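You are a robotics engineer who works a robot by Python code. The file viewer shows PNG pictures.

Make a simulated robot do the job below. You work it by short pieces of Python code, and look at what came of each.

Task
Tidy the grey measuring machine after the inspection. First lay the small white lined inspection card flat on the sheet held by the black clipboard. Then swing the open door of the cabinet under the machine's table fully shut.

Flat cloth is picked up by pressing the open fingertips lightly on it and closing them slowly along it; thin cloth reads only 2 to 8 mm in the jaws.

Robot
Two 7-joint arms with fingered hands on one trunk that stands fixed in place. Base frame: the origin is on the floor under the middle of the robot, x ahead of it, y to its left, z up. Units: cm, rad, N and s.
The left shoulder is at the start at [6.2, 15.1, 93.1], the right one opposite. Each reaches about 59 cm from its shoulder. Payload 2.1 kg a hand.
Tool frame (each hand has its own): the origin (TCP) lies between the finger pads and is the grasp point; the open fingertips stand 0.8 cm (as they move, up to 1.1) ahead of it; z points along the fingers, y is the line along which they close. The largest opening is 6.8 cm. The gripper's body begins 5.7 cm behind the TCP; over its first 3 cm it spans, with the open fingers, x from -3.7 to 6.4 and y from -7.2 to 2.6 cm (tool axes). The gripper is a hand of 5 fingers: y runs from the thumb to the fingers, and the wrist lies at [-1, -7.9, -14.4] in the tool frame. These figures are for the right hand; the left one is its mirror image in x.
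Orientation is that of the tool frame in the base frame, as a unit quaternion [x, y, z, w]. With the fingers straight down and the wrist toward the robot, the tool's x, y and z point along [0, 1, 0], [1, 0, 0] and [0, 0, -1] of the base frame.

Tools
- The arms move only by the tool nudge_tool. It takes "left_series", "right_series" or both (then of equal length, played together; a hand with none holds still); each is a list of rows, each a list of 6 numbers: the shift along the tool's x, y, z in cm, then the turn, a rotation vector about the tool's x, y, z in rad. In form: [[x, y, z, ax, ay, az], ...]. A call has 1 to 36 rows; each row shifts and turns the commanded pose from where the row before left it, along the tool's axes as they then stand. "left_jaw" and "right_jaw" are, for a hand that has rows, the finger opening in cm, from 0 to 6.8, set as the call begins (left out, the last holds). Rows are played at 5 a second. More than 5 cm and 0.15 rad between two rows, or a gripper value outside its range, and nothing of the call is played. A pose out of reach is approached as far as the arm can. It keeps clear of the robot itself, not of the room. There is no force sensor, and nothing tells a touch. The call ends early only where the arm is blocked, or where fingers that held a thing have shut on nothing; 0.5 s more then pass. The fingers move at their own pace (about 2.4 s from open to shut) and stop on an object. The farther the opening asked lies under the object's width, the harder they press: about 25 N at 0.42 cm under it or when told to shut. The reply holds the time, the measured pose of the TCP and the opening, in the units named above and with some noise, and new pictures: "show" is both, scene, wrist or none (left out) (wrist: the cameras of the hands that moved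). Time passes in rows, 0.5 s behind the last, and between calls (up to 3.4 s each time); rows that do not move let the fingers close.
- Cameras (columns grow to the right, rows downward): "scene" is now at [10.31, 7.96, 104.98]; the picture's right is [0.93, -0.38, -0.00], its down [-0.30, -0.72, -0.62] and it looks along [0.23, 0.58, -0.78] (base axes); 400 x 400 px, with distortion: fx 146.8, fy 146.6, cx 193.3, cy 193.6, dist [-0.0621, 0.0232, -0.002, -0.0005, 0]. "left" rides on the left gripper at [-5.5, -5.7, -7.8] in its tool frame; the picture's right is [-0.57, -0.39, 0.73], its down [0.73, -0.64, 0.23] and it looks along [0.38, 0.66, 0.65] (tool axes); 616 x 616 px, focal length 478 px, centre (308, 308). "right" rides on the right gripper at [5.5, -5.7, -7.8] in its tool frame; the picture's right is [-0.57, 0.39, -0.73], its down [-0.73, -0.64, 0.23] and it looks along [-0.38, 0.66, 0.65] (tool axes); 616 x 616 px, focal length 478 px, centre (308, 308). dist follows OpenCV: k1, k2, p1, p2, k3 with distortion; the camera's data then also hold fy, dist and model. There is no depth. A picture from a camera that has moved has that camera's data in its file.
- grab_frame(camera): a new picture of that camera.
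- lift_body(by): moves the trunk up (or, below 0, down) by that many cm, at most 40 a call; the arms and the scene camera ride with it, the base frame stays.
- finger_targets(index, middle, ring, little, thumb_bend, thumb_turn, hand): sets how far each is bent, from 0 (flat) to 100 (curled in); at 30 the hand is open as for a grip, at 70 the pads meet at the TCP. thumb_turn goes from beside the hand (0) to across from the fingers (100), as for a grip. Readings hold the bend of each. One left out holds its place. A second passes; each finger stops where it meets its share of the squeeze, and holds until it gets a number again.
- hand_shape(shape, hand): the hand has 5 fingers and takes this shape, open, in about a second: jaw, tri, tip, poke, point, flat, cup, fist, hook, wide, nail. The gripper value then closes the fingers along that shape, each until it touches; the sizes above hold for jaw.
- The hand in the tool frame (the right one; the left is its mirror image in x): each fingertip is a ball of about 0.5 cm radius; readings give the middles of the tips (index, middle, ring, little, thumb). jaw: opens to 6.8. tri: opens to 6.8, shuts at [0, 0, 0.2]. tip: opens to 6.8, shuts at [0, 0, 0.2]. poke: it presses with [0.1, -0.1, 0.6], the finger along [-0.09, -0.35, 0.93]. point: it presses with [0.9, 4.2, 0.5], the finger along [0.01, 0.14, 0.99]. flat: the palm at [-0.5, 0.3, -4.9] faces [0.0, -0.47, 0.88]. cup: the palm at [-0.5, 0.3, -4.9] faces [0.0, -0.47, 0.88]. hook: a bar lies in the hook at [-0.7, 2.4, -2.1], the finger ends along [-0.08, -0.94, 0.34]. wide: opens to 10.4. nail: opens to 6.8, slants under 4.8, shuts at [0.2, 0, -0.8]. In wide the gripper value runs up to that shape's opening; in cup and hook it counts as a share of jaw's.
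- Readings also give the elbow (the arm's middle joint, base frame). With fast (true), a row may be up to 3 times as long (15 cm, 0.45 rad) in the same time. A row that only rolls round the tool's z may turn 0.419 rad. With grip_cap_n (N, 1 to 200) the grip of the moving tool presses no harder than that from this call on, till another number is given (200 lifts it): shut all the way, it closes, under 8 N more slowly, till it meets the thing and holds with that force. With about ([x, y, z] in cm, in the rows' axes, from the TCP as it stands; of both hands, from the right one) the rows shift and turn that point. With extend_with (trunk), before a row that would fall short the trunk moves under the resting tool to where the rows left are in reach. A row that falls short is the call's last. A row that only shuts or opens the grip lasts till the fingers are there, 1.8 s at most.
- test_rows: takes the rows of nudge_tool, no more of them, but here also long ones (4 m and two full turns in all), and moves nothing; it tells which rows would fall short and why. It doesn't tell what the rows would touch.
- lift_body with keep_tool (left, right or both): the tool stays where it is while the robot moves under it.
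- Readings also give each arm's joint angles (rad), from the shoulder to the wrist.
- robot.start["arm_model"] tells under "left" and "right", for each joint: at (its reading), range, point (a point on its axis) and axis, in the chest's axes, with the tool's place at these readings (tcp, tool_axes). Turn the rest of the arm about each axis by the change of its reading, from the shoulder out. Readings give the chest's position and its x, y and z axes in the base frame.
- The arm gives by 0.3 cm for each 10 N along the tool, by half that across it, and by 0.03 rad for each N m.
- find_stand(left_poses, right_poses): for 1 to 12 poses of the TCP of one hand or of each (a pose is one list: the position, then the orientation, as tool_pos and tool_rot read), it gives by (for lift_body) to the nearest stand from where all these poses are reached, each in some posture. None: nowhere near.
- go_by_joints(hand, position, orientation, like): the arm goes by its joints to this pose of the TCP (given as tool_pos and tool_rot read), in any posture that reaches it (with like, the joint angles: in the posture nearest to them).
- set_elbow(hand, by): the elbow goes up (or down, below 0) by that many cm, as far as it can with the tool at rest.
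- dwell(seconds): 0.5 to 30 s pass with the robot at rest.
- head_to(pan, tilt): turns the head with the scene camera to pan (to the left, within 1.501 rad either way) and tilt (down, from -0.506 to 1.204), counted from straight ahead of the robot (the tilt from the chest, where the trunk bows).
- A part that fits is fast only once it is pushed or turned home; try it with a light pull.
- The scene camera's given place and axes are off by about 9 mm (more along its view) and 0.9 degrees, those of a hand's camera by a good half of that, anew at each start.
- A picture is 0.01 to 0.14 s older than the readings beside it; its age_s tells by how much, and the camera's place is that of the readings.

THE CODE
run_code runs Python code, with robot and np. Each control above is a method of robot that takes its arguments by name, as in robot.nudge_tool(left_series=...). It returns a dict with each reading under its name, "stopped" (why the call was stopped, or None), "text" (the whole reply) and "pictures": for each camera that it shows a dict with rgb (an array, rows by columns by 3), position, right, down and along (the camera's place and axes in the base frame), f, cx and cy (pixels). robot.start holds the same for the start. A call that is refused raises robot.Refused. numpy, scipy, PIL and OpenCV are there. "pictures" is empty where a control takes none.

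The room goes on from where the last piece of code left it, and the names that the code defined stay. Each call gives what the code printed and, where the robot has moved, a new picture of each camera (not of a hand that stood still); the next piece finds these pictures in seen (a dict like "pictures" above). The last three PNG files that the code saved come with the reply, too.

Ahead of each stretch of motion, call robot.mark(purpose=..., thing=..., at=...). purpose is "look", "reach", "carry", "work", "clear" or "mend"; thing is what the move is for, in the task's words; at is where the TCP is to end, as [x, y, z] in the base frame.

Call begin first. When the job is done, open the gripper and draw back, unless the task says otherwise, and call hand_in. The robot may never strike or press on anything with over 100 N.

Request:
begin()

```text
The code runs in /workdir/runs/start0.
time: 0.0
left_tool_pos: [25.16, 26.31, 112.63]
left_tool_rot: [0.707, 0.708, -0.001, 0.0]
left_gripper_width: 6.77
left_shape: jaw
left_bend: [30.0, 30.0, 30.0, 30.0, 30.0, 97.0]
left_fingertips: [[-0.41, 3.8, 0.22], [0.68, 3.85, 0.27], [1.82, 3.91, -0.04], [2.76, 3.71, -1.18], [0.02, -3.88, 0.06]]
left_joint angles: [0.346, 2.409, 0.668, 1.182, 2.248, -1.819, 0.178]
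left_elbow: [5.4, 28.62, 110.3]
right_tool_pos: [36.63, 2.07, 109.71]
right_tool_rot: [0.707, 0.708, -0.001, 0.0]
right_gripper_width: 6.77
right_shape: jaw
right_bend: [30.0, 30.0, 30.0, 30.0, 30.0, 97.0]
right_fingertips: [[0.39, 3.81, 0.18], [-0.68, 3.88, 0.31], [-1.81, 3.96, -0.01], [-2.83, 3.72, -1.21], [-0.01, -3.89, 0.07]]
right_joint angles: [2.632, -0.099, -1.318, 0.635, -1.62, 1.887, -2.386]
right_elbow: [19.24, -10.72, 109.79]
trunk travel left (down, up): [-17.3, 73.1]
chest position: [4.42, 0.15, 93.51]
chest axes: [[0.9817, 0.0001, -0.1906], [-0.0004, 1.0, -0.0018], [0.1906, 0.0018, 0.9817]]
head pan, tilt: [1.185, 0.895]
at 0 s; pictures: scene, right, left
```

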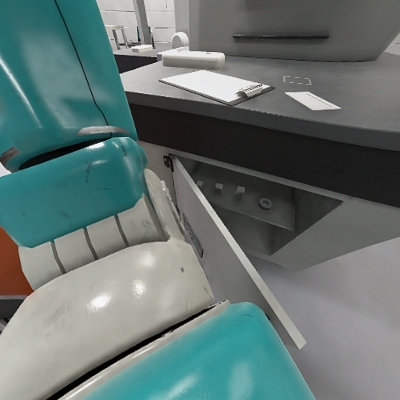

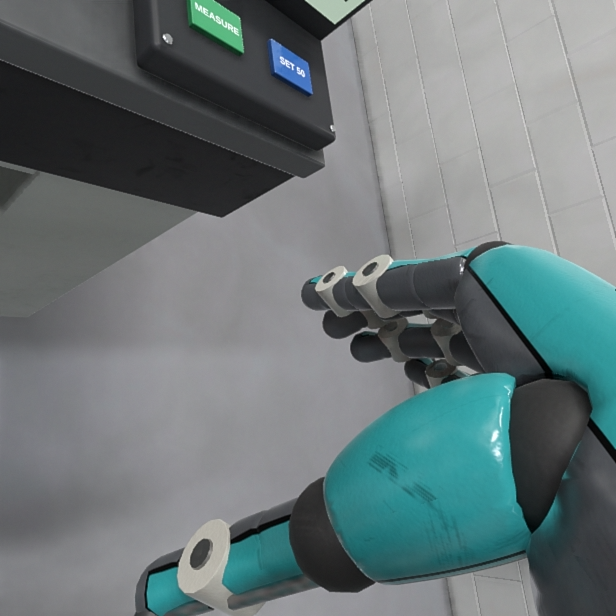

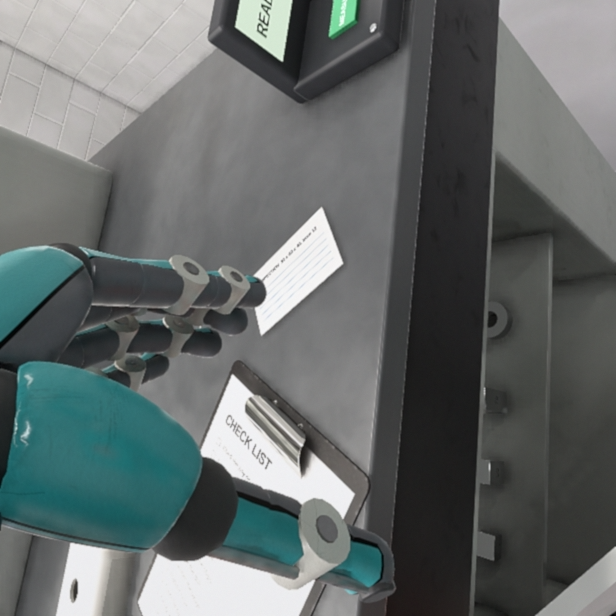

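```python
import cv2, json
from PIL import Image
s=robot.start
print(s.keys())
for k,v in s['pictures'].items():
    print(k,{a:b for a,b in v.items() if a!='rgb'})
    Image.fromarray(v['rgb']).resize((1200,1200),Image.LANCZOS).save(f'start_{k}.png')
print(json.dumps(s['arm_model']))
print([a for a in dir(robot) if not a.startswith('_')])
```

```text
dict_keys(['stopped', 'text', 'time', 'left_tool_pos', 'left_tool_rot', 'left_gripper_width', 'left_shape', 'left_bend', 'left_fingertips', 'left_joint angles', 'left_elbow', 'right_tool_pos', 'right_tool_rot', 'right_gripper_width', 'right_shape', 'right_bend', 'right_fingertips', 'right_joint angles', 'right_elbow', 'trunk travel left (down, up)', 'chest position', 'chest axes', 'head pan, tilt', 'pictures', 'arm_model'])
scene {'position': array([ 10.31,   7.96, 104.98]), 'right': array([ 0.9268, -0.3756, -0.0029]), 'down': array([-0.2953, -0.724 , -0.6234]), 'along': array([ 0.2321,  0.5786, -0.7819]), 'f': 146.8, 'cx': 193.3, 'cy': 193.6, 'fy': 146.6, 'dist': array([-0.0621,  0.0232, -0.002 , -0.0005,  0.    ]), 'model': 'radial', 'age_s': 0.116}
right {'position': array([ 31.08,   7.53, 117.66]), 'right': array([ 0.3887, -0.564 ,  0.7286]), 'down': array([-0.6396, -0.7344, -0.2273]), 'along': array([ 0.6632, -0.3776, -0.6462]), 'f': 477.8, 'cx': 308.0, 'cy': 308.0, 'age_s': 0.122}
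left {'position': array([ 19.54,  20.73, 120.5 ]), 'right': array([-0.3868, -0.5678, -0.7267]), 'down': array([-0.6402,  0.7325, -0.2315]), 'along': array([ 0.6638,  0.3757, -0.6467]), 'f': 477.8, 'cx': 308.0, 'cy': 308.0, 'age_s': 0.108}
{"left": {"at": [0.34488, 2.40855, 0.66846, 1.18089, 2.24729, -1.81793, 0.17802], "range": [[-1.15192, 2.96706], [-0.40143, 2.56563], [-2.56563, 2.56563], [0.03491, 2.51327], [-2.86234, 2.86234], [-2.00713, 2.00713], [-3.00197, 3.00197]], "point": [[1.64, 9.0, -0.01], [1.64, 14.92, 0.0], [-0.03, 19.29, 4.59], [-2.4, 28.33, 16.95], [-0.64, 29.23, 23.59], [5.59, 26.86, 35.57], [9.69, 26.87, 31.9]], "axis": [[0.0003, -1.0, -0.0017], [0.9398, -0.0003, 0.3417], [0.2541, -0.6679, -0.6996], [0.7617, 0.5839, -0.2807], [-0.4547, 0.1731, -0.8737], [-0.117, -0.984, -0.1341], [-0.7449, -0.0023, 0.6672]], "slides": [false, false, false, false, false, false, false], "tcp": [16.15, 25.91, 22.98], "tool_axes": [[-0.0012, 1.0, 0.0021], [0.9811, 0.0008, 0.1933], [0.1933, 0.0023, -0.9811]]}, "right": {"at": [2.63143, -0.10001, -1.31755, 0.63478, -1.61967, 1.886, -2.38621], "range": [[-1.15192, 2.96706], [-0.40143, 2.56563], [-2.56563, 2.56563], [0.03491, 2.51327], [-2.86234, 2.86234], [-2.00713, 2.00713], [-3.00197, 3.00197]], "point": [[1.64, -9.33, -0.04], [1.65, -15.25, -0.05], [4.81, -14.61, 5.65], [11.51, -10.66, 19.06], [14.27, -8.28, 24.95], [17.43, 0.63, 34.88], [21.52, 0.65, 31.2]], "axis": [[0.0003, -1.0, -0.0017], [0.8745, 0.0011, -0.485], [0.4825, 0.0985, 0.8703], [-0.8344, -0.2505, 0.4909], [0.2306, 0.6503, 0.7238], [-0.4591, 0.7286, -0.5083], [0.7442, 0.0029, -0.668]], "slides": [false, false, false, false, false, false, false], "tcp": [27.97, 1.67, 22.29], "tool_axes": [[-0.0016, 1.0, 0.0026], [0.9813, 0.0011, 0.1923], [0.1923, 0.0028, -0.9813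]]}}
['Refused', 'start']
at 0 s; pictures: start_scene.png, start_right.png, start_left.png
```

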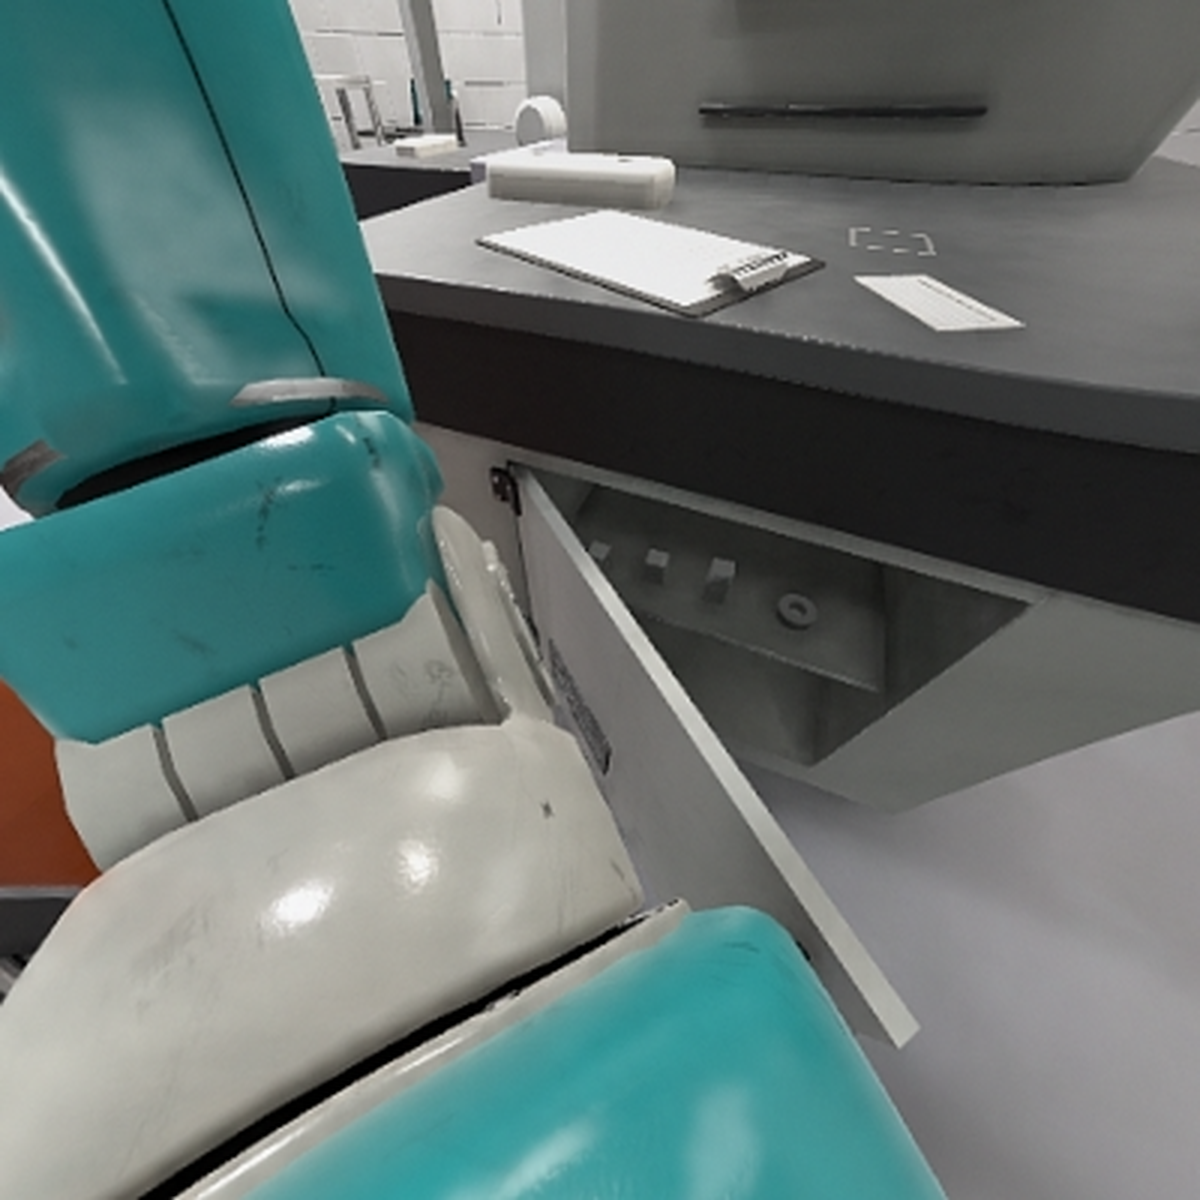

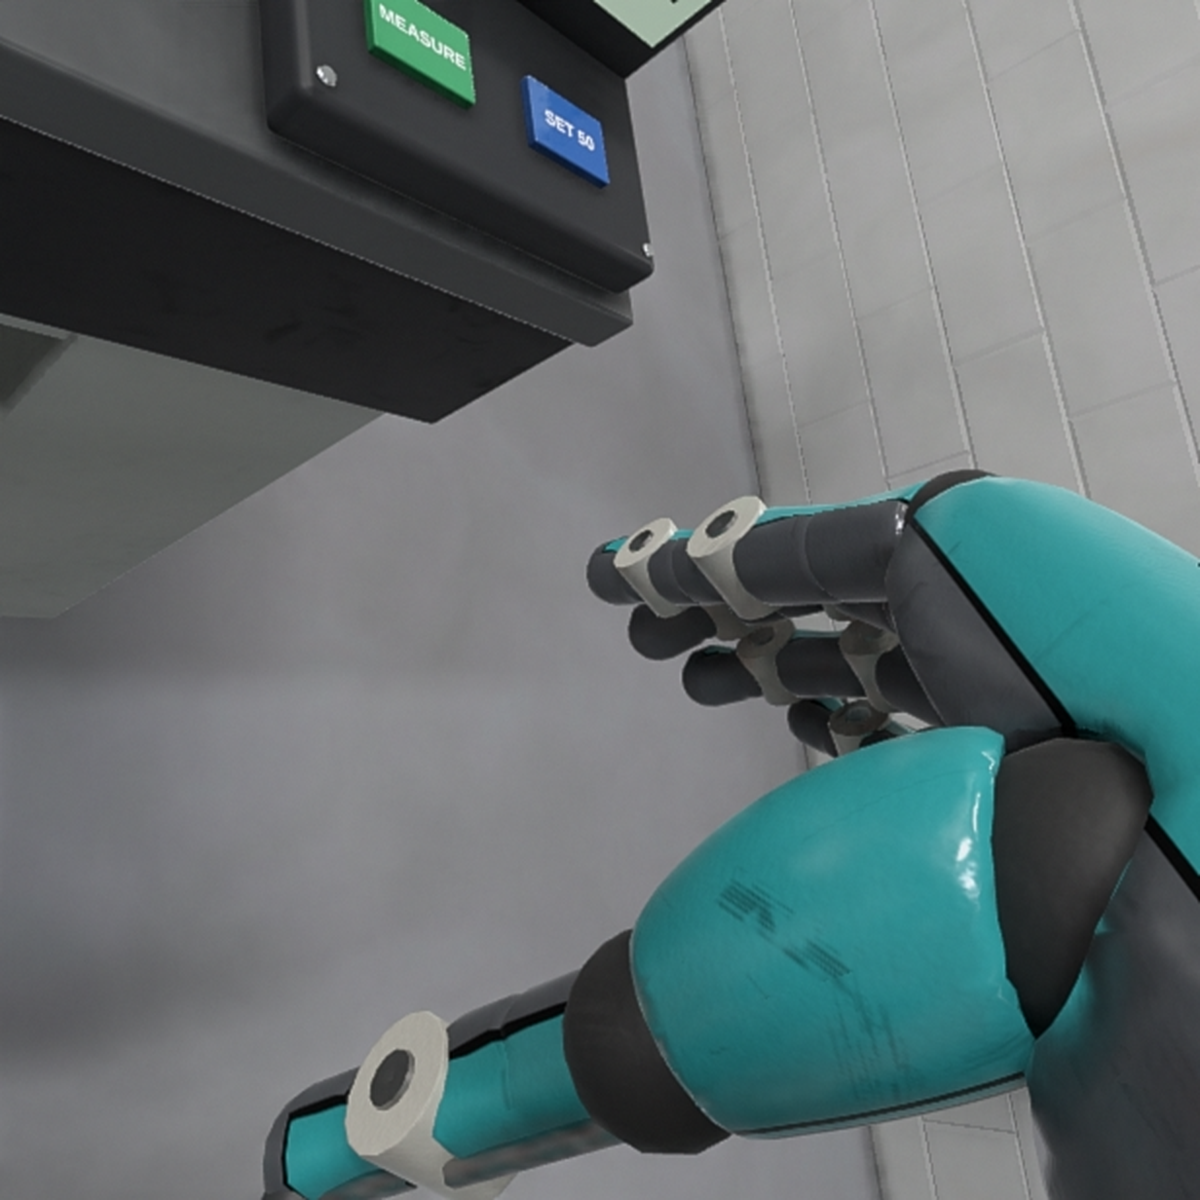

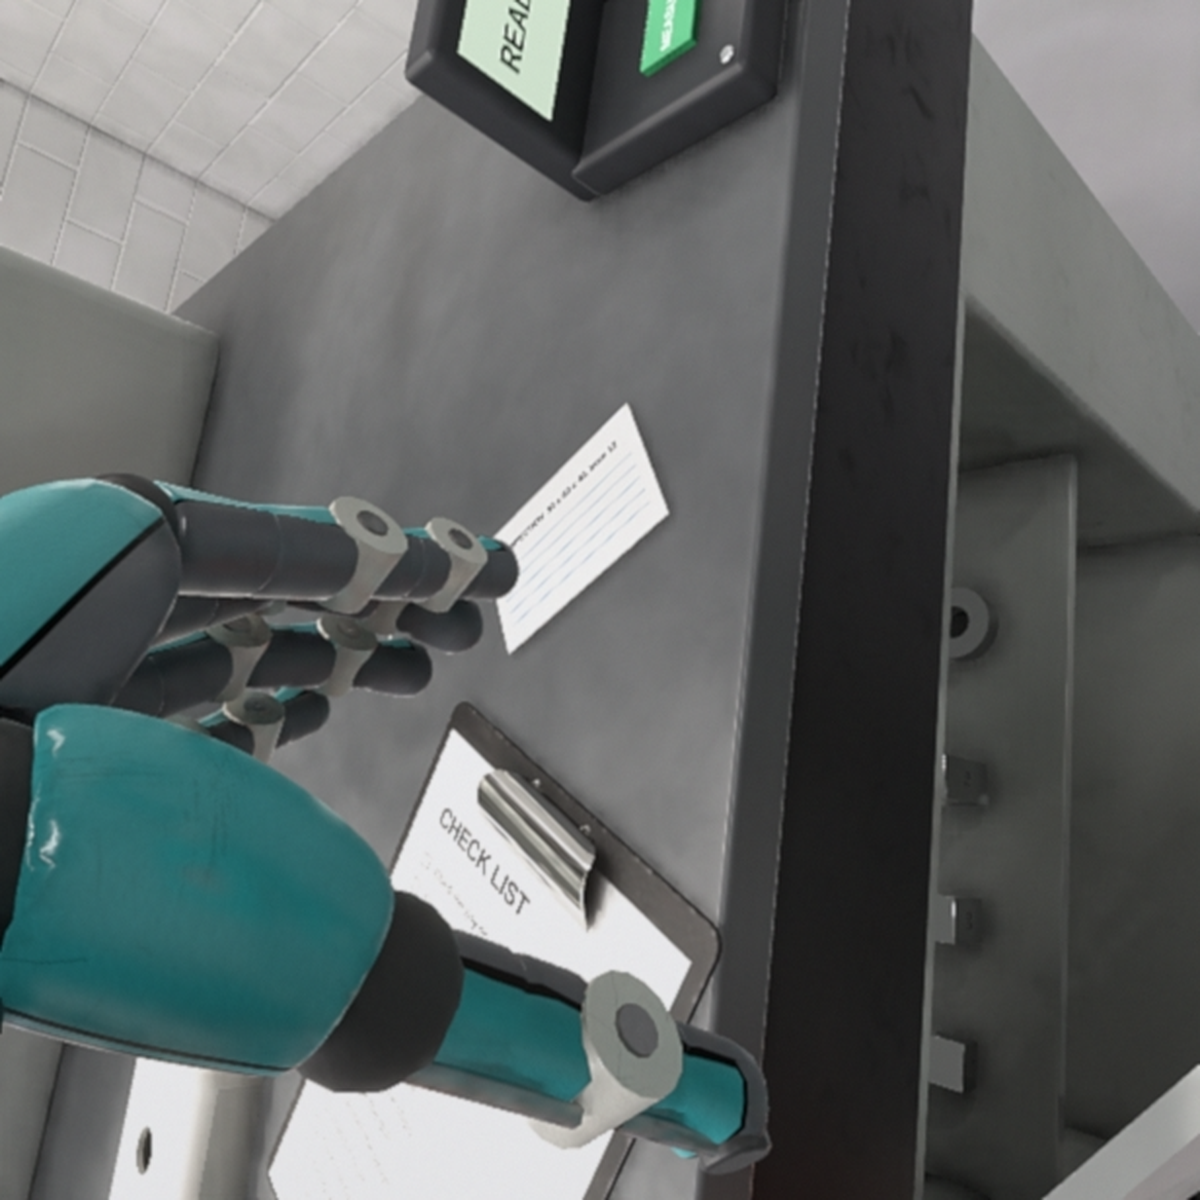

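```python
from scipy.spatial.transform import Rotation as Rot
np.set_printoptions(precision=2,suppress=True,linewidth=160)
def ray(c,u,v):
    if 'dist' in c and c.get('dist') is not None:
        K=np.array([[c['f'],0,c['cx']],[0,c['fy'],c['cy']],[0,0,1.]])
        p=cv2.undistortPointsIter(np.array([[[u,v]]],float),K,np.array(c['dist'],float),None,None,(3,100,1e-9))[0,0]
    else: p=[(u-c['cx'])/c['f'],(v-c['cy'])/c['f']]
    d=p[0]*np.array(c['right'])+p[1]*np.array(c['down'])+np.array(c['along'])
    return np.array(c['position'],float),d/np.linalg.norm(d)
def proj(c,P):
    P=np.atleast_2d(P)-c['position']
    X=np.stack([P@c['right'],P@c['down'],P@c['along']],1)
    if c.get('dist') is not None:
        K=np.array([[c['f'],0,c['cx']],[0,c['fy'],c['cy']],[0,0,1.]])
        return cv2.projectPoints(X,np.zeros(3),np.zeros(3),K,np.array(c['dist'],float))[0][:,0]
    return X[:,:2]/X[:,2:]*c['f']+[c['cx'],c['cy']]
def tri(rays):
    A=np.zeros((3,3));b=np.zeros(3)
    for o,d in rays:
        M=np.eye(3)-np.outer(d,d);A+=M;b+=M@o
    P=np.linalg.solve(A,b)
    return P,[round(float(np.linalg.norm(np.cross(P-o,d))),2) for o,d in rays]
def onz(c,u,v,z):
    o,d=ray(c,u,v);return o+d*(z-o[2])/d[2]
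def crop(c,u0,v0,u1,v1,name,sc=None,grid=10,gam=1.0):
    im=c['rgb'][v0:v1,u0:u1]
    im=(255*(im/255.)**gam).astype(np.uint8)
    sc=sc or max(1,int(1100/max(u1-u0,v1-v0)))
    im=cv2.resize(im,None,fx=sc,fy=sc,interpolation=cv2.INTER_CUBIC).copy()
    for u in range((u0//grid+1)*grid,u1,grid):
        x=int((u-u0+.5)*sc);cv2.line(im,(x,0),(x,8),(255,0,0),1);cv2.putText(im,str(u),(x-12,20),0,0.4,(255,0,0),1)
    for v in range((v0//grid+1)*grid,v1,grid):
        y=int((v-v0+.5)*sc);cv2.line(im,(0,y),(8,y),(255,0,0),1);cv2.putText(im,str(v),(10,y+4),0,0.4,(255,0,0),1)
    Image.fromarray(im).save(name)
S0=s['pictures']['scene'];L0=s['pictures']['left'];R0=s['pictures']['right']
fs=lambda u,v:(u/3-.5,v/3-.5)
fl=lambda u,v:(u*616/1200-.5,v*616/1200-.5)
for n,a,b in [('card far right',(1025,325),(627,403)),('card near',(938,330),(669,514)),('card left',(855,277),(509,654)),('board c1',(829,262),(462,698)),('board c2',(695,319),(728,940)),('sheet c2',(685,307),(692,964)),('sheet c1',(812,259),(452,729)),('ring',(797,607),(958,620)),('open corner',(1033,600),(968,297)),('shelf',(882,690),(1075,456))]:
    print(n,*tri([ray(S0,*fs(*a)),ray(L0,*fl(*b))]))
print('screw',*tri([ray(R0,*fl(326,75)),ray(L0,*fl(727,54))]))
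```

```text
card far right [58.26 30.17 90.6 ] [0.6, 0.6]
card near [50.52 32.01 90.73] [0.56, 0.56]
card left [53.63 44.3  90.79] [0.57, 0.57]
board c1 [54.43 48.73 90.87] [0.48, 0.48]
board c2 [33.33 40.79 90.74] [0.31, 0.31]
sheet c2 [33.48 42.66 91.03] [0.27, 0.27]
sheet c1 [53.61 50.38 90.82] [0.5, 0.5]
ring [62.28 35.18 41.72] [0.27, 0.27]
open corner [63.24 14.87 69.04] [0.69, 0.69]
shelf [68.08 17.87 37.19] [0.63, 0.63]
screw [62.2  14.71 93.43] [0.71, 0.71]
at 0 s; pictures: none, as the robot has not moved
```

```python
crop(L0,230,190,370,350,'a.png')
crop(L0,200,340,420,616,'b.png',grid=20)
crop(S0,150,130,350,370,'c.png',gam=0.7)
for u,v in [(800,90),(780,330),(750,650),(725,900)]:
    print('top edge',onz(L0,*fl(u,v),90.7))
for u,v in [(375,272),(600,305),(800,338),(1000,372),(1190,398)]:
    print('top edge s',onz(S0,*fs(u,v),90.7))
for u,v in [(515,468),(530,470),(920,1028),(899,1048)]:
    print('door',onz(S0,*fs(u,v),69))
for u,v in [(1057,1198),(1198,1066),(1198,1125),(1112,1198)]:
    print('door L',onz(L0,*fl(u,v),69))
```

```text
top edge [60.71 14.2  90.7 ]
top edge [51.69 22.94 90.7 ]
top edge [41.38 33.16 90.7 ]
top edge [34.35 40.24 90.7 ]
top edge s [10.26 63.96 90.7 ]
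top edge s [27.58 46.38 90.7 ]
top edge s [39.42 34.6  90.7 ]
top edge s [49.24 24.93 90.7 ]
top edge s [56.12 17.66 90.7 ]
door [20.13 55.88 69.  ]
door [21.84 54.71 69.  ]
door [26.82 -4.28 69.  ]
door [25.02 -4.41 69.  ]
door L [22.39 46.11 69.  ]
door L [23.56 36.55 69.  ]
door L [21.83 38.29 69.  ]
door L [21.3  43.75 69.  ]
at 0 s; pictures: a.png, b.png, c.png
```

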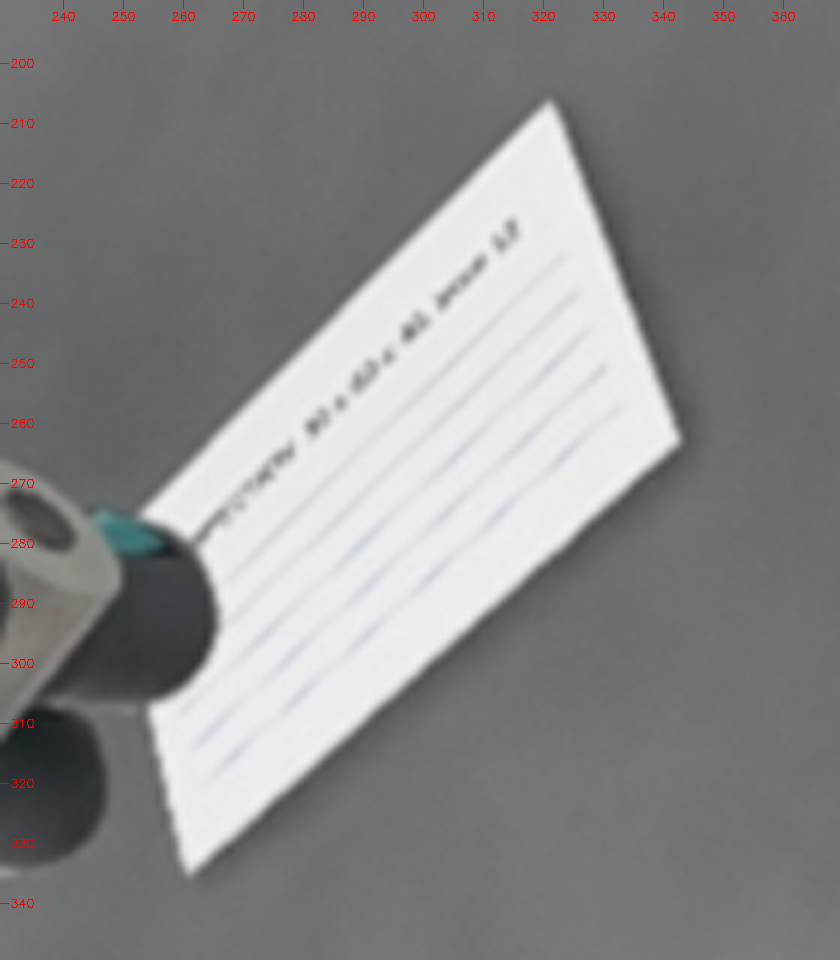

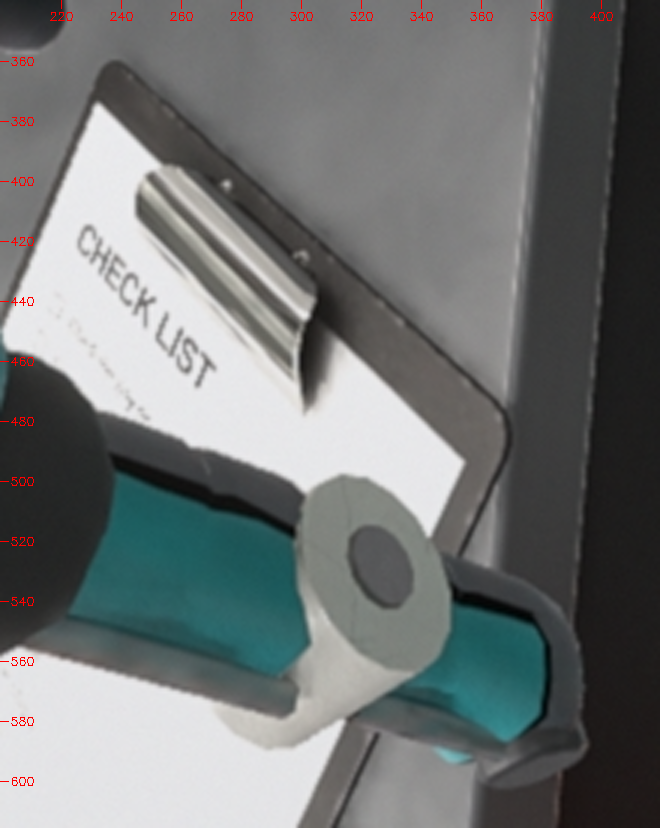

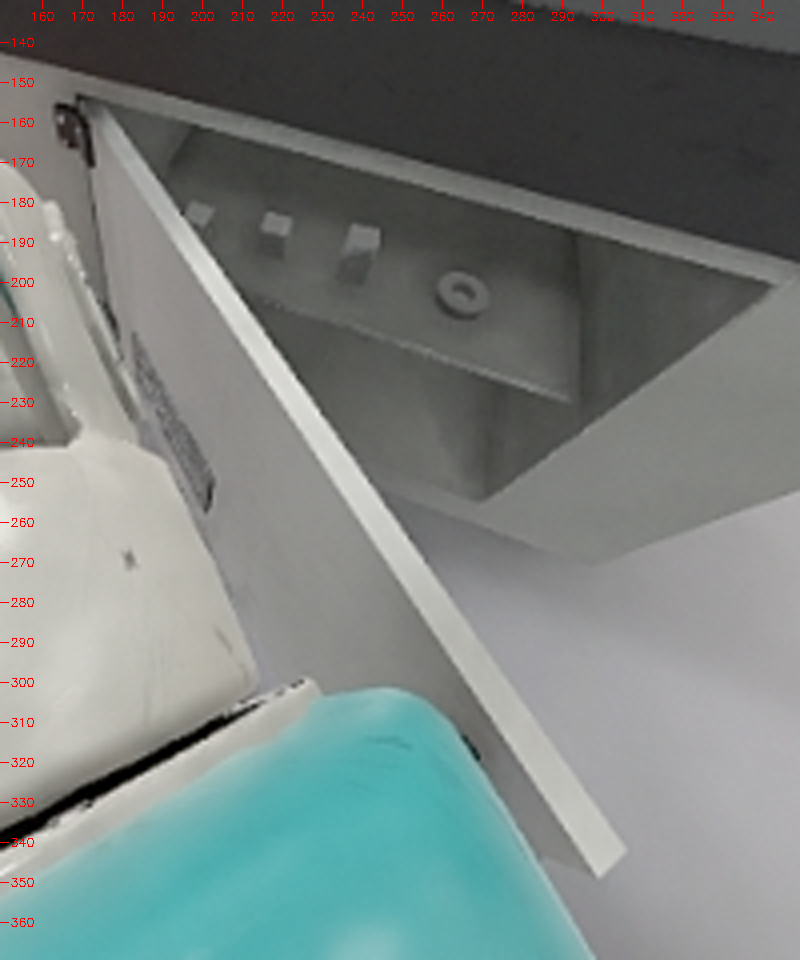

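```python
from scipy.spatial.transform import Slerp, RotationSpline
from scipy.interpolate import PchipInterpolator, CubicSpline
def Ryp(yaw,pitch,roll=0):
    a,p=np.radians([yaw,pitch])
    z=np.array([np.cos(p)*np.cos(a),np.cos(p)*np.sin(a),-np.sin(p)]);y=np.array([np.sin(p)*np.cos(a),np.sin(p)*np.sin(a),np.cos(p)])
    return Rot.from_matrix(np.stack([np.cross(y,z),y,z],1))*Rot.from_rotvec([0,0,np.radians(roll)])
def rows_from(start,poses):
    p,R=start;rows=[]
    for q,Q in poses:
        rows.append([float(x) for x in np.r_[R.inv().apply(q-p),(R.inv()*Q).as_rotvec()]]);p,R=q,Q
    return rows
def path(start,wps,step=2.5,astep=0.11,ease=True,n=None):
    P=np.array([start[0]]+[w[0] for w in wps],float);Rs=Rot.concatenate([start[1]]+[w[1] for w in wps])
    d=np.maximum(np.linalg.norm(np.diff(P,axis=0),axis=1)/step,(Rs[:-1].inv()*Rs[1:]).magnitude()/astep)+1e-6
    t=np.r_[0,np.cumsum(d)]
    n=n or max(1,int(np.ceil(t[-1]))+(2 if ease else 0))
    w=np.ones(n)
    if ease and n>=4: w[0]=w[-1]=.35;w[1]=w[-2]=.75
    ts=np.minimum(np.cumsum(w)/w.sum()*t[-1],t[-1])
    f=PchipInterpolator(t,P);g=Slerp(t,Rs)
    return [(f(x),g(x)) for x in ts]
cmd=(np.array(s['left_tool_pos'],float),Rot.from_quat(s['left_tool_rot']))
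log=[]
def meas(r): return np.array(r['left_tool_pos'],float),Rot.from_quat(r['left_tool_rot'])
def play(poses,**kw):
    global cmd,last
    rows=rows_from(cmd,poses)
    r=robot.nudge_tool(left_series=rows,**kw);last=r
    cmd=(np.array(poses[-1][0]),poses[-1][1]);log.append((cmd,r))
    m=meas(r)
    print('rows',len(rows),'stopped',r['stopped'],'| cmd',cmd[0],'meas',m[0],'err',m[0]-cmd[0],'rot err',np.round((m[1]*cmd[1].inv()).as_rotvec()*1000),'mrad')
    print(' elbow',r['left_elbow'],'q',r['left_joint angles'],'w',r['left_gripper_width'],'bend',r['left_bend'],'chest',r['chest position'])
    return r
tipP=np.array([-0.9,4.2,0.5])
Rd=Ryp(32,70)
hov=(np.array([55.5,36.8,96.5])-Rd.apply(tipP),Rd)
prs=(np.array([55.5,36.8,90.5])-Rd.apply(tipP),Rd)
end=(np.array([46,32,90.5])-Rd.apply(tipP),Rd)
pre=(np.array([41,23,91.]),Ryp(45,0))
pk=(np.array([45,27,90.7]),Ryp(45,0))
print(hov[0],prs[0],end[0])
r=robot.test_rows(left_series=rows_from(cmd,[hov,prs,end,(end[0]+[-2,-2,4],Rd),pre,pk]))
print(r)
```

```text
[51.53 35.38 95.53] [51.53 35.38 89.53] [42.03 30.58 89.53]
{'stopped': None, 'text': 'left hand would fall short: row 5, 6 (row 5: joint 2, 6 at its end (1 is at the shoulder); short by 2.0 cm and 0.384 rad; another posture of the arm reaches the last pose; with extend_with the robot looks for a place from which the rows are in reach)\nleft fingertips at the last pose, as now bent (base frame): [[45.4, 26.7, 94.6], [44.7, 27.6, 94.7], [43.7, 28.2, 94.7], [42.2, 28.0, 94.5], [45.1, 27.0, 86.9]]', 'left hand would fall short': 'row 5, 6 (row 5: joint 2, 6 at its end (1 is at the shoulder); short by 2.0 cm and 0.384 rad; another posture of the arm reaches the last pose; with extend_with the robot looks for a place from which the rows are in reach)', 'left fingertips at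 the last pose, as now bent (base frame)': [[45.4, 26.7, 94.6], [44.7, 27.6, 94.7], [43.7, 28.2, 94.7], [42.2, 28.0, 94.5], [45.1, 27.0, 86.9]], 'pictures': {}}
at 0 s; pictures: scene
```

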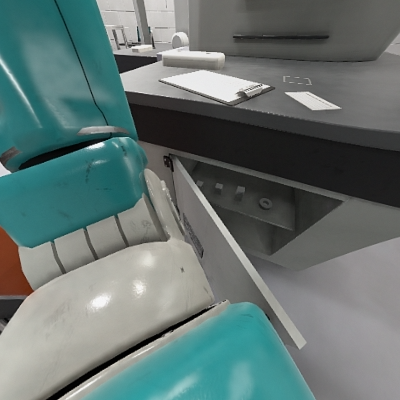

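```python
from scipy.optimize import least_squares
AM=s['arm_model']['left']
q0=np.array(AM['at']);rng=np.array(AM['range']);PT=np.array(AM['point']);AX=np.array(AM['axis']);AX/=np.linalg.norm(AX,axis=1)[:,None]
chest=(np.array(s['chest position']),np.array(s['chest axes']).T)
def rodr(a,t):
    K=np.array([[0,-a[2],a[1]],[a[2],0,-a[0]],[-a[1],a[0],0]]);return np.eye(3)+np.sin(t)*K+(1-np.cos(t))*K@K
def fk(q,ch=None):
    ch=ch or chest
    R=ch[1].copy();t=ch[0].copy();pts=[];axs=[]
    for i in range(7):
        pts.append(R@PT[i]+t);axs.append(R@AX[i])
        Ri=rodr(AX[i],q[i]-q0[i]);t=t+R@(PT[i]-Ri@PT[i]);R=R@Ri
    return R@np.array(AM['tcp'])+t,R@np.array(AM['tool_axes']).T,np.array(pts),np.array(axs)
def ik(pose,qi,ch=None,w=0.02,elz=None):
    def f(q):
        p,R,pts,_=fk(q,ch)
        e=np.r_[p-pose[0],20*(Rot.from_matrix(R)*pose[1].inv()).as_rotvec(),w*(q-qi)]
        if elz is not None:e=np.r_[e,0.05*(pts[3][2]-elz)]
        return e
    r=least_squares(f,np.clip(qi,rng[:,0]+.021,rng[:,1]-.021),bounds=(rng[:,0]+.02,rng[:,1]-.02),max_nfev=60)
    return r.x,np.linalg.norm(r.fun[:6])
def allik(pose,n=40,ch=None):
    rs=np.random.RandomState(0);out=[]
    for i in range(n):
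        q,e=ik(pose,rs.uniform(rng[:,0],rng[:,1]),ch)
        if e<.05: out.append((q,fk(q,ch)[2]))
    out.sort(key=lambda a:(np.sign(a[0][5]),a[1][3][2]))
    for q,p in out:print(q,'elbow',p[3],'wrist',p[5])
print(fk(np.array(s['left_joint angles']))[0])
for n,p in [('prs',prs),('end',end),('pk',pk)]:
    print(n);allik(p,30)
```

```text
[ 24.61  26.08 112.94]
prs
[ 1.42  0.21  0.41  1.14 -0.37 -1.32 -0.07] elbow [26.75 20.67 88.42] wrist [ 40.52  29.66 100.35]
[ 1.38  0.55 -0.15  1.14  0.11 -1.37  0.31] elbow [24.4  26.19 88.47] wrist [ 40.52  29.67 100.35]
[ 1.38  0.58 -0.19  1.14  0.14 -1.36  0.34] elbow [24.21 26.56 88.63] wrist [ 40.52  29.66 100.35]
[ 1.39  0.59 -0.23  1.14  0.17 -1.36  0.36] elbow [24.06 26.84 88.77] wrist [ 40.52  29.67 100.35]
[ 1.43  0.69 -0.42  1.14  0.31 -1.34  0.47] elbow [23.32 28.18 89.63] wrist [ 40.52  29.67 100.35]
[ 1.5   0.79 -0.65  1.14  0.46 -1.29  0.58] elbow [22.52 29.43 90.93] wrist [ 40.52  29.66 100.35]
[ 1.53  0.81 -0.73  1.14  0.5  -1.27  0.62] elbow [22.28 29.76 91.39] wrist [ 40.52  29.67 100.35]
[ 1.7  -0.09  1.09  1.14 -0.9  -1.06 -0.45] elbow [28.01 15.41 93.06] wrist [ 40.52  29.66 100.35]
[ 1.86  0.93 -1.39  1.14  0.81 -1.11  0.84] elbow [20.92 31.11 95.19] wrist [ 40.52  29.67 100.35]
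[-1.07  2.21  1.37  1.14  0.97 -1.01  0.94] elbow [20.47 31.1  97.38] wrist [ 40.52  29.67 100.35]
[-0.93  2.24  1.12  1.14  1.07 -0.93  0.99] elbow [20.29 30.81 98.85] wrist [ 40.52  29.67 100.35]
[-0.63  2.47  0.37  1.14  1.49 -0.6   1.13] elbow [ 20.54  27.89 103.58] wrist [ 40.52  29.67 100.35]
[1.47 0.13 0.56 1.14 2.65 1.28 2.98] elbow [27.24 19.18 89.11] wrist [ 40.52  29.66 100.35]
[ 1.42  0.68 -0.4   1.14 -2.84  1.34 -2.68] elbow [23.37 28.09 89.57] wrist [ 40.52  29.66 100.35]
[ 1.42  0.69 -0.41  1.14 -2.84  1.34 -2.68] elbow [23.34 28.14 89.61] wrist [ 40.52  29.66 100.35]
[1.51 0.07 0.67 1.14 2.56 1.24 2.91] elbow [27.51 18.23 89.73] wrist [ 40.52  29.66 100.35]
[ 1.95  0.94 -1.55  1.14 -2.26  1.07 -2.26] elbow [20.71 31.17 96.09] wrist [ 40.52  29.66 100.35]
[ 1.99 -0.15  1.62  1.14  1.88  0.78  2.51] elbow [27.44 14.28 98.09] wrist [ 40.52  29.66 100.35]
[ 2.15  0.92 -1.9   1.14 -2.12  0.97 -2.18] elbow [20.37 30.97 98.15] wrist [ 40.52  29.66 100.35]
[-0.88  2.25  1.03  1.14 -2.03  0.89 -2.13] elbow [20.25 30.63 99.43] wrist [ 40.52  29.66 100.35]
[ 2.35 -0.01  2.3   1.14  1.24  0.36  2.51] elbow [ 25.15  16.84 103.86] wrist [ 40.52  29.66 100.35]
[2.37 0.01 2.34 1.14 1.17 0.34 2.55] elbow [ 24.94  17.2  104.18] wrist [ 40.52  29.66 100.35]
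[2.38 0.03 2.38 1.14 1.1  0.32 2.58] elbow [ 24.79  17.46 104.38] wrist [ 40.52  29.66 100.35]
[-0.6   2.55  0.23  1.14 -1.53  0.52 -2.  ] elbow [ 20.81  26.85 104.39] wrist [ 40.52  29.66 100.35]
[2.43 0.09 2.5  1.14 0.82 0.25 2.75] elbow [ 24.21  18.49 105.04] wrist [ 40.52  29.66 100.35]
end
[ 1.02  0.52  0.08  1.95  0.06 -1.88  0.31] elbow [21.69 26.05 82.34] wrist [ 31.02  24.86 100.35]
[ 1.13  0.07  0.4   1.95 -0.38 -1.8  -0.2 ] elbow [25.01 17.57 82.36] wrist [ 31.02  24.86 100.35]
[ 1.06  0.89 -0.23  1.95  0.41 -1.78  0.71] elbow [18.49 31.64 85.86] wrist [ 31.02  24.87 100.35]
[ 1.06  0.89 -0.23  1.95  0.42 -1.78  0.72] elbow [18.44 31.72 85.94] wrist [ 31.02  24.87 100.35]
[ 1.47 -0.38  0.89  1.95 -0.79 -1.46 -0.69] elbow [26.62  8.78 88.73] wrist [ 31.02  24.86 100.35]
[ 1.21  1.09 -0.52  1.95  0.59 -1.67  0.92] elbow [16.65 33.91 89.19] wrist [ 31.02  24.87 100.35]
[-1.03  1.86  1.48  1.95  0.83 -1.41  1.22] elbow [14.16 35.31 95.94] wrist [ 31.02  24.87 100.35]
[-0.39  1.98  0.69  1.95  0.94 -1.21  1.39] elbow [ 13.14  34.51 100.59] wrist [ 31.02  24.87 100.35]
[-0.22  2.1   0.43  1.95  0.99 -1.08  1.49] elbow [ 12.82  33.44 103.17] wrist [ 31.02  24.87 100.35]
[-0.19  2.13  0.39  1.95  1.   -1.05  1.51] elbow [ 12.77  33.13 103.73] wrist [ 31.02  24.87 100.35]
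[-0.1   2.32  0.16  1.95  1.06 -0.87  1.64] elbow [ 12.76  30.77 107.01] wrist [ 31.02  24.87 100.35]
[-0.08  2.55 -0.02  1.95  1.08 -0.65  1.81] elbow [ 13.26  27.37 109.89] wrist [ 31.02  24.86 100.35]
[ 1.03  0.76 -0.11  1.95 -2.84  1.83 -2.56] elbow [19.6  29.94 84.34] wrist [ 31.02  24.86 100.35]
[ 1.26 -0.17  0.61  1.95  2.54  1.66  2.69] elbow [26.18 12.91 84.65] wrist [ 31.02  24.86 100.35]
[ 1.31 -0.23  0.68  1.95  2.49  1.61  2.62] elbow [26.4  11.61 85.66] wrist [ 31.02  24.86 100.35]
[ 1.08  0.95 -0.3   1.95 -2.68  1.76 -2.37] elbow [17.96 32.37 86.72] wrist [ 31.02  24.86 100.35]
[ 1.62  1.25 -1.08  1.95 -2.4   1.52 -2.03] elbow [15.03 35.13 93.16] wrist [ 31.02  24.86 100.35]
[ 1.99  1.28 -1.51  1.95 -2.33  1.44 -1.95] elbow [14.36 35.31 95.26] wrist [ 31.02  24.86 100.35]
[-0.69  1.89  1.09  1.95 -2.26  1.33 -1.85] elbow [13.66 35.13 97.93] wrist [ 31.02  24.86 100.35]
[ 2.61 -0.38  2.25  1.95  2.08  0.5   1.65] elbow [ 21.13   8.79 107.86] wrist [ 31.02  24.86 100.35]
[ 2.61 -0.38  2.25  1.95  2.08  0.5   1.65] elbow [ 21.13   8.79 107.86] wrist [ 31.02  24.86 100.35]
[ 2.61 -0.38  2.25  1.95  2.08  0.5   1.65] elbow [ 21.13   8.79 107.86] wrist [ 31.02  24.86 100.35]
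[-0.08  2.55 -0.02  1.95 -2.06  0.66 -1.33] elbow [ 13.26  27.37 109.89] wrist [ 31.02  24.86 100.35]
[ 2.82 -0.15  2.55  1.95  2.44  0.24  1.06] elbow [ 18.45  13.17 111.21] wrist [ 31.02  24.87 100.35]
[ 2.82 -0.15  2.55  1.95  2.44  0.24  1.06] elbow [ 18.45  13.17 111.21] wrist [ 31.02  24.87 100.35]
pk
[ 0.57  0.35 -0.21  1.8  -1.56 -0.91  1.38] elbow [15.98 22.14 74.88] wrist [34.12 17.52 82.78]
[ 0.6   0.48 -0.33  1.8  -1.47 -1.05  1.39] elbow [16.22 24.36 76.05] wrist [34.12 17.52 82.78]
[ 0.62  0.5  -0.36  1.8  -1.45 -1.08  1.39] elbow [16.29 24.85 76.37] wrist [34.12 17.52 82.78]
[ 0.63  0.54 -0.41  1.8  -1.42 -1.12  1.4 ] elbow [16.4  25.47 76.81] wrist [34.12 17.52 82.78]
[ 0.86  0.8  -0.82  1.8  -1.2  -1.44  1.49] elbow [17.71 29.4  81.28] wrist [34.12 17.52 82.78]
[ 0.87  0.8  -0.83  1.8  -1.19 -1.45  1.49] elbow [17.75 29.47 81.4 ] wrist [34.12 17.52 82.78]
[ 1.33  0.94 -1.48  1.8  -0.93 -1.76  1.66] elbow [19.75 31.18 87.21] wrist [34.12 17.52 82.78]
[ 0.54  0.06  0.05  1.8   1.32  0.6  -1.71] elbow [16.   16.63 73.64] wrist [34.13 17.52 82.77]
[ 0.56 -0.06  0.16  1.8   1.15  0.48 -1.63] elbow [16.24 14.27 73.72] wrist [34.13 17.52 82.77]
[ 0.54  0.12  0.01  1.8   1.37  0.66 -1.73] elbow [15.94 17.63 73.72] wrist [34.13 17.52 82.77]
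[ 0.54  0.14 -0.01  1.8   1.39  0.68 -1.74] elbow [15.93 18.02 73.76] wrist [34.13 17.52 82.77]
[ 0.6  -0.22  0.3   1.8   0.79  0.33 -1.37] elbow [16.76 11.12 74.39] wrist [34.13 17.52 82.77]
[ 0.67 -0.38  0.48  1.8   0.06  0.25 -0.76] elbow [17.56  8.04 75.82] wrist [34.13 17.52 82.77]
[ 0.67 -0.38  0.48  1.8   0.06  0.25 -0.76] elbow [17.56  8.04 75.82] wrist [34.13 17.52 82.77]
[ 0.66  0.59 -0.47  1.8   1.76  1.18 -1.73] elbow [16.59 26.32 77.51] wrist [34.13 17.52 82.77]
[ 0.68  0.62 -0.51  1.8   1.79  1.22 -1.72] elbow [16.72 26.84 77.99] wrist [34.13 17.52 82.77]
[ 0.8   0.75 -0.72  1.8   1.9   1.38 -1.68] elbow [17.38 28.74 80.23] wrist [34.13 17.52 82.77]
at 0 s; pictures: none, as the robot has not moved
```

```python
qs=np.array(s['left_joint angles'])
hov=(np.array([53.5,35.8,98.5])-Rd.apply(tipP),Rd)
for like in [[1.6,.8,-.6,1.1,.5,-1.4,.5],[1.5,.5,-.1,1.1,.1,-1.4,.3]]:
    qh,e=ik(hov,np.array(like));print(hov[0],qh,e)
    for t in np.linspace(0,1,11):
        p,R,pts,_=fk(qs+(qh-qs)*t)
        d=hov[0]-cmd[0];d/=np.linalg.norm(d)
        print(round(t,1),p,'z',R[:,2],'elbow',pts[3],'wrist',pts[5],'off',np.linalg.norm(np.cross(p-cmd[0],d)).round(1))
for n,(u,v) in dict(col1=(1125,181),col2=(700,168),box1=(490,200),box2=(660,208),sheet3=(478,240),sheet4=(608,210),card4=(925,274)).items():
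    print(n,onz(S0,*fs(u,v),90.7))
```

```text
[49.53 34.38 97.53] [ 1.74  0.74 -0.64  1.11  0.46 -1.51  0.47] 6.498113218422371e-06
0.0 [ 24.61  26.08 112.94] z [ 0.  0. -1.] elbow [  5.26  28.5  110.56] wrist [ 16.65  27.05 127.32] off 0.1
0.1 [ 23.8  33.2 111.5] z [ 0.11 -0.09 -0.99] elbow [  3.82  31.36 107.77] wrist [ 14.36  33.69 124.97] off 7.0
0.2 [ 23.38  39.28 108.38] z [ 0.18 -0.16 -0.97] elbow [  3.29  33.71 104.5 ] wrist [ 13.21  39.33 121.32] off 13.1
0.3 [ 23.89  43.86 104.12] z [ 0.22 -0.22 -0.95] elbow [  3.77  35.46 101.09] wrist [ 13.53  43.67 116.91] off 17.8
0.4 [25.61 46.71 99.46] z [ 0.23 -0.26 -0.94] elbow [ 5.25 36.54 97.86] wrist [ 15.42  46.45 112.39] off 20.8
0.5 [28.54 47.82 95.2 ] z [ 0.22 -0.29 -0.93] elbow [ 7.62 36.91 95.14] wrist [ 18.74  47.52 108.42] off 21.8
0.6 [32.46 47.35 92.03] z [ 0.19 -0.28 -0.94] elbow [10.65 36.57 93.17] wrist [ 23.08  46.82 105.55] off 20.8
0.7 [36.98 45.56 90.47] z [ 0.17 -0.23 -0.96] elbow [14.05 35.51 92.15] wrist [ 27.86  44.4  104.12] off 17.9
0.8 [41.67 42.69 90.82] z [ 0.17 -0.13 -0.98] elbow [17.51 33.79 92.15] wrist [ 32.43  40.4  104.25] off 13.2
0.9 [46.02 38.95 93.2 ] z [ 0.21  0.01 -0.98] elbow [20.67 31.47 93.13] wrist [ 36.15  35.06 105.78] off 7.2
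1.0 [49.53 34.38 97.53] z [ 0.29  0.18 -0.94] elbow [23.25 28.62 94.95] wrist [ 38.52  28.66 108.35] off 0.0
[49.53 34.38 97.53] [ 1.63  0.52 -0.16  1.11  0.07 -1.57  0.22] 5.896794582822875e-06
0.0 [ 24.61  26.08 112.94] z [ 0.  0. -1.] elbow [  5.26  28.5  110.56] wrist [ 16.65  27.05 127.32] off 0.1
0.1 [ 23.84  33.48 111.64] z [ 0.12 -0.06 -0.99] elbow [  4.    31.62 107.5 ] wrist [ 14.17  33.8  124.95] off 7.2
0.2 [ 23.46  39.84 108.6 ] z [ 0.2  -0.12 -0.97] elbow [  3.7   34.1  103.94] wrist [ 12.9   39.53 121.22] off 13.5
0.3 [ 24.01  44.7  104.35] z [ 0.25 -0.16 -0.95] elbow [  4.47  35.84 100.22] wrist [ 13.16  43.93 116.7 ] off 18.4
0.4 [25.78 47.78 99.64] z [ 0.27 -0.19 -0.94] elbow [ 6.27 36.77 96.7 ] wrist [ 15.04  46.75 112.07] off 21.5
0.5 [28.79 49.03 95.29] z [ 0.26 -0.21 -0.94] elbow [ 8.96 36.85 93.73] wrist [ 18.37  47.86 107.98] off 22.6
0.6 [32.8  48.57 92.01] z [ 0.23 -0.2  -0.95] elbow [12.31 36.08 91.58] wrist [ 22.77  47.19 104.99] off 21.5
0.7 [37.4  46.64 90.37] z [ 0.21 -0.16 -0.96] elbow [15.98 34.48 90.44] wrist [ 27.65  44.77 103.5 ] off 18.4
0.8 [42.1 43.5 90.7] z [ 0.2  -0.09 -0.98] elbow [19.62 32.12 90.38] wrist [ 32.35  40.72 103.67] off 13.6
0.9 [46.34 39.36 93.12] z [ 0.23  0.03 -0.97] elbow [22.87 29.09 91.35] wrist [ 36.17  35.26 105.4 ] off 7.3
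1.0 [49.53 34.38 97.53] z [ 0.29  0.18 -0.94] elbow [25.38 25.5  93.18] wrist [ 38.52  28.66 108.35] off 0.0
col1 [122.04  59.97  90.7 ]
col2 [ 73.88 104.16  90.7 ]
box1 [29.47 91.93 90.7 ]
box2 [50.45 77.32 90.7 ]
sheet3 [22.67 71.03 90.7 ]
sheet4 [43.06 78.9  90.7 ]
card4 [62.05 42.45 90.7 ]
at 0 s; pictures: none, as the robot has not moved
```

```python
for pos in [(48,34,101),(47,34,103),(47,35,105),(44,36,103)]:
  for pit in (70,):
    H=(np.array(pos,float),Ryp(32,pit))
    for like in [[2.4,1.0,-1.9,1.2,1.0,-1.2,1.0],[2.1,.95,-1.3,1.2,.8,-1.3,.8],[1.8,.8,-.6,1.1,.5,-1.5,.5]]:
        qh,e=ik(H,np.array(like))
        d=H[0]-cmd[0];d/=np.linalg.norm(d)
        F=[fk(qs+(qh-qs)*t) for t in np.linspace(0,1,21)]
        print(pos,pit,qh,round(e,3),'elbow',F[-1][2][3],'minz',min(f[0][2] for f in F).round(1),'off',max(np.linalg.norm(np.cross(f[0]-cmd[0],d)) for f in F).round(1))
```

```text
(48, 34, 101) 70 [ 2.44  0.86 -1.84  1.1   1.17 -1.26  0.75] 0.0 elbow [ 18.89  30.1  102.77] minz 90.1 off 21.1
(48, 34, 101) 70 [ 2.16  0.86 -1.31  1.1   0.88 -1.43  0.64] 0.0 elbow [ 20.52  30.1  100.05] minz 91.3 off 21.5
(48, 34, 101) 70 [ 1.87  0.73 -0.67  1.1   0.48 -1.59  0.44] 0.0 elbow [23.06 28.42 97.02] minz 92.0 off 22.1
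(47, 34, 103) 70 [ 2.49  0.85 -1.82  1.07  1.18 -1.31  0.7 ] 0.0 elbow [ 18.52  29.88 103.56] minz 91.0 off 21.2
(47, 34, 103) 70 [ 2.22  0.85 -1.29  1.07  0.89 -1.48  0.6 ] 0.0 elbow [ 20.29  29.85 101.01] minz 92.2 off 21.7
(47, 34, 103) 70 [ 1.94  0.71 -0.67  1.07  0.48 -1.64  0.4 ] 0.0 elbow [22.9  28.21 98.27] minz 92.8 off 22.3
(47, 35, 105) 70 [ 2.5   0.78 -1.79  0.88  1.22 -1.31  0.57] 0.0 elbow [ 19.16  28.62 104.45] minz 90.9 off 21.9
(47, 35, 105) 70 [ 2.26  0.77 -1.24  0.88  0.86 -1.47  0.47] 0.0 elbow [ 20.84  28.51 102.3 ] minz 92.2 off 22.5
(47, 35, 105) 70 [ 2.06  0.66 -0.69  0.88  0.45 -1.59  0.31] 0.0 elbow [ 22.86  27.19 100.45] minz 92.9 off 23.3
(44, 36, 103) 70 [ 2.56  1.   -1.82  1.23  1.17 -1.36  0.69] 0.0 elbow [ 16.07  32.14 102.72] minz 92.5 off 19.6
(44, 36, 103) 70 [ 2.23  1.   -1.27  1.23  0.92 -1.53  0.59] 0.0 elbow [ 18.05  32.1  100.16] minz 93.8 off 19.7
(44, 36, 103) 70 [ 1.89  0.85 -0.62  1.23  0.54 -1.71  0.39] 0.0 elbow [21.18 30.46 97.28] minz 94.6 off 19.8
at 0 s; pictures: none, as the robot has not moved
```

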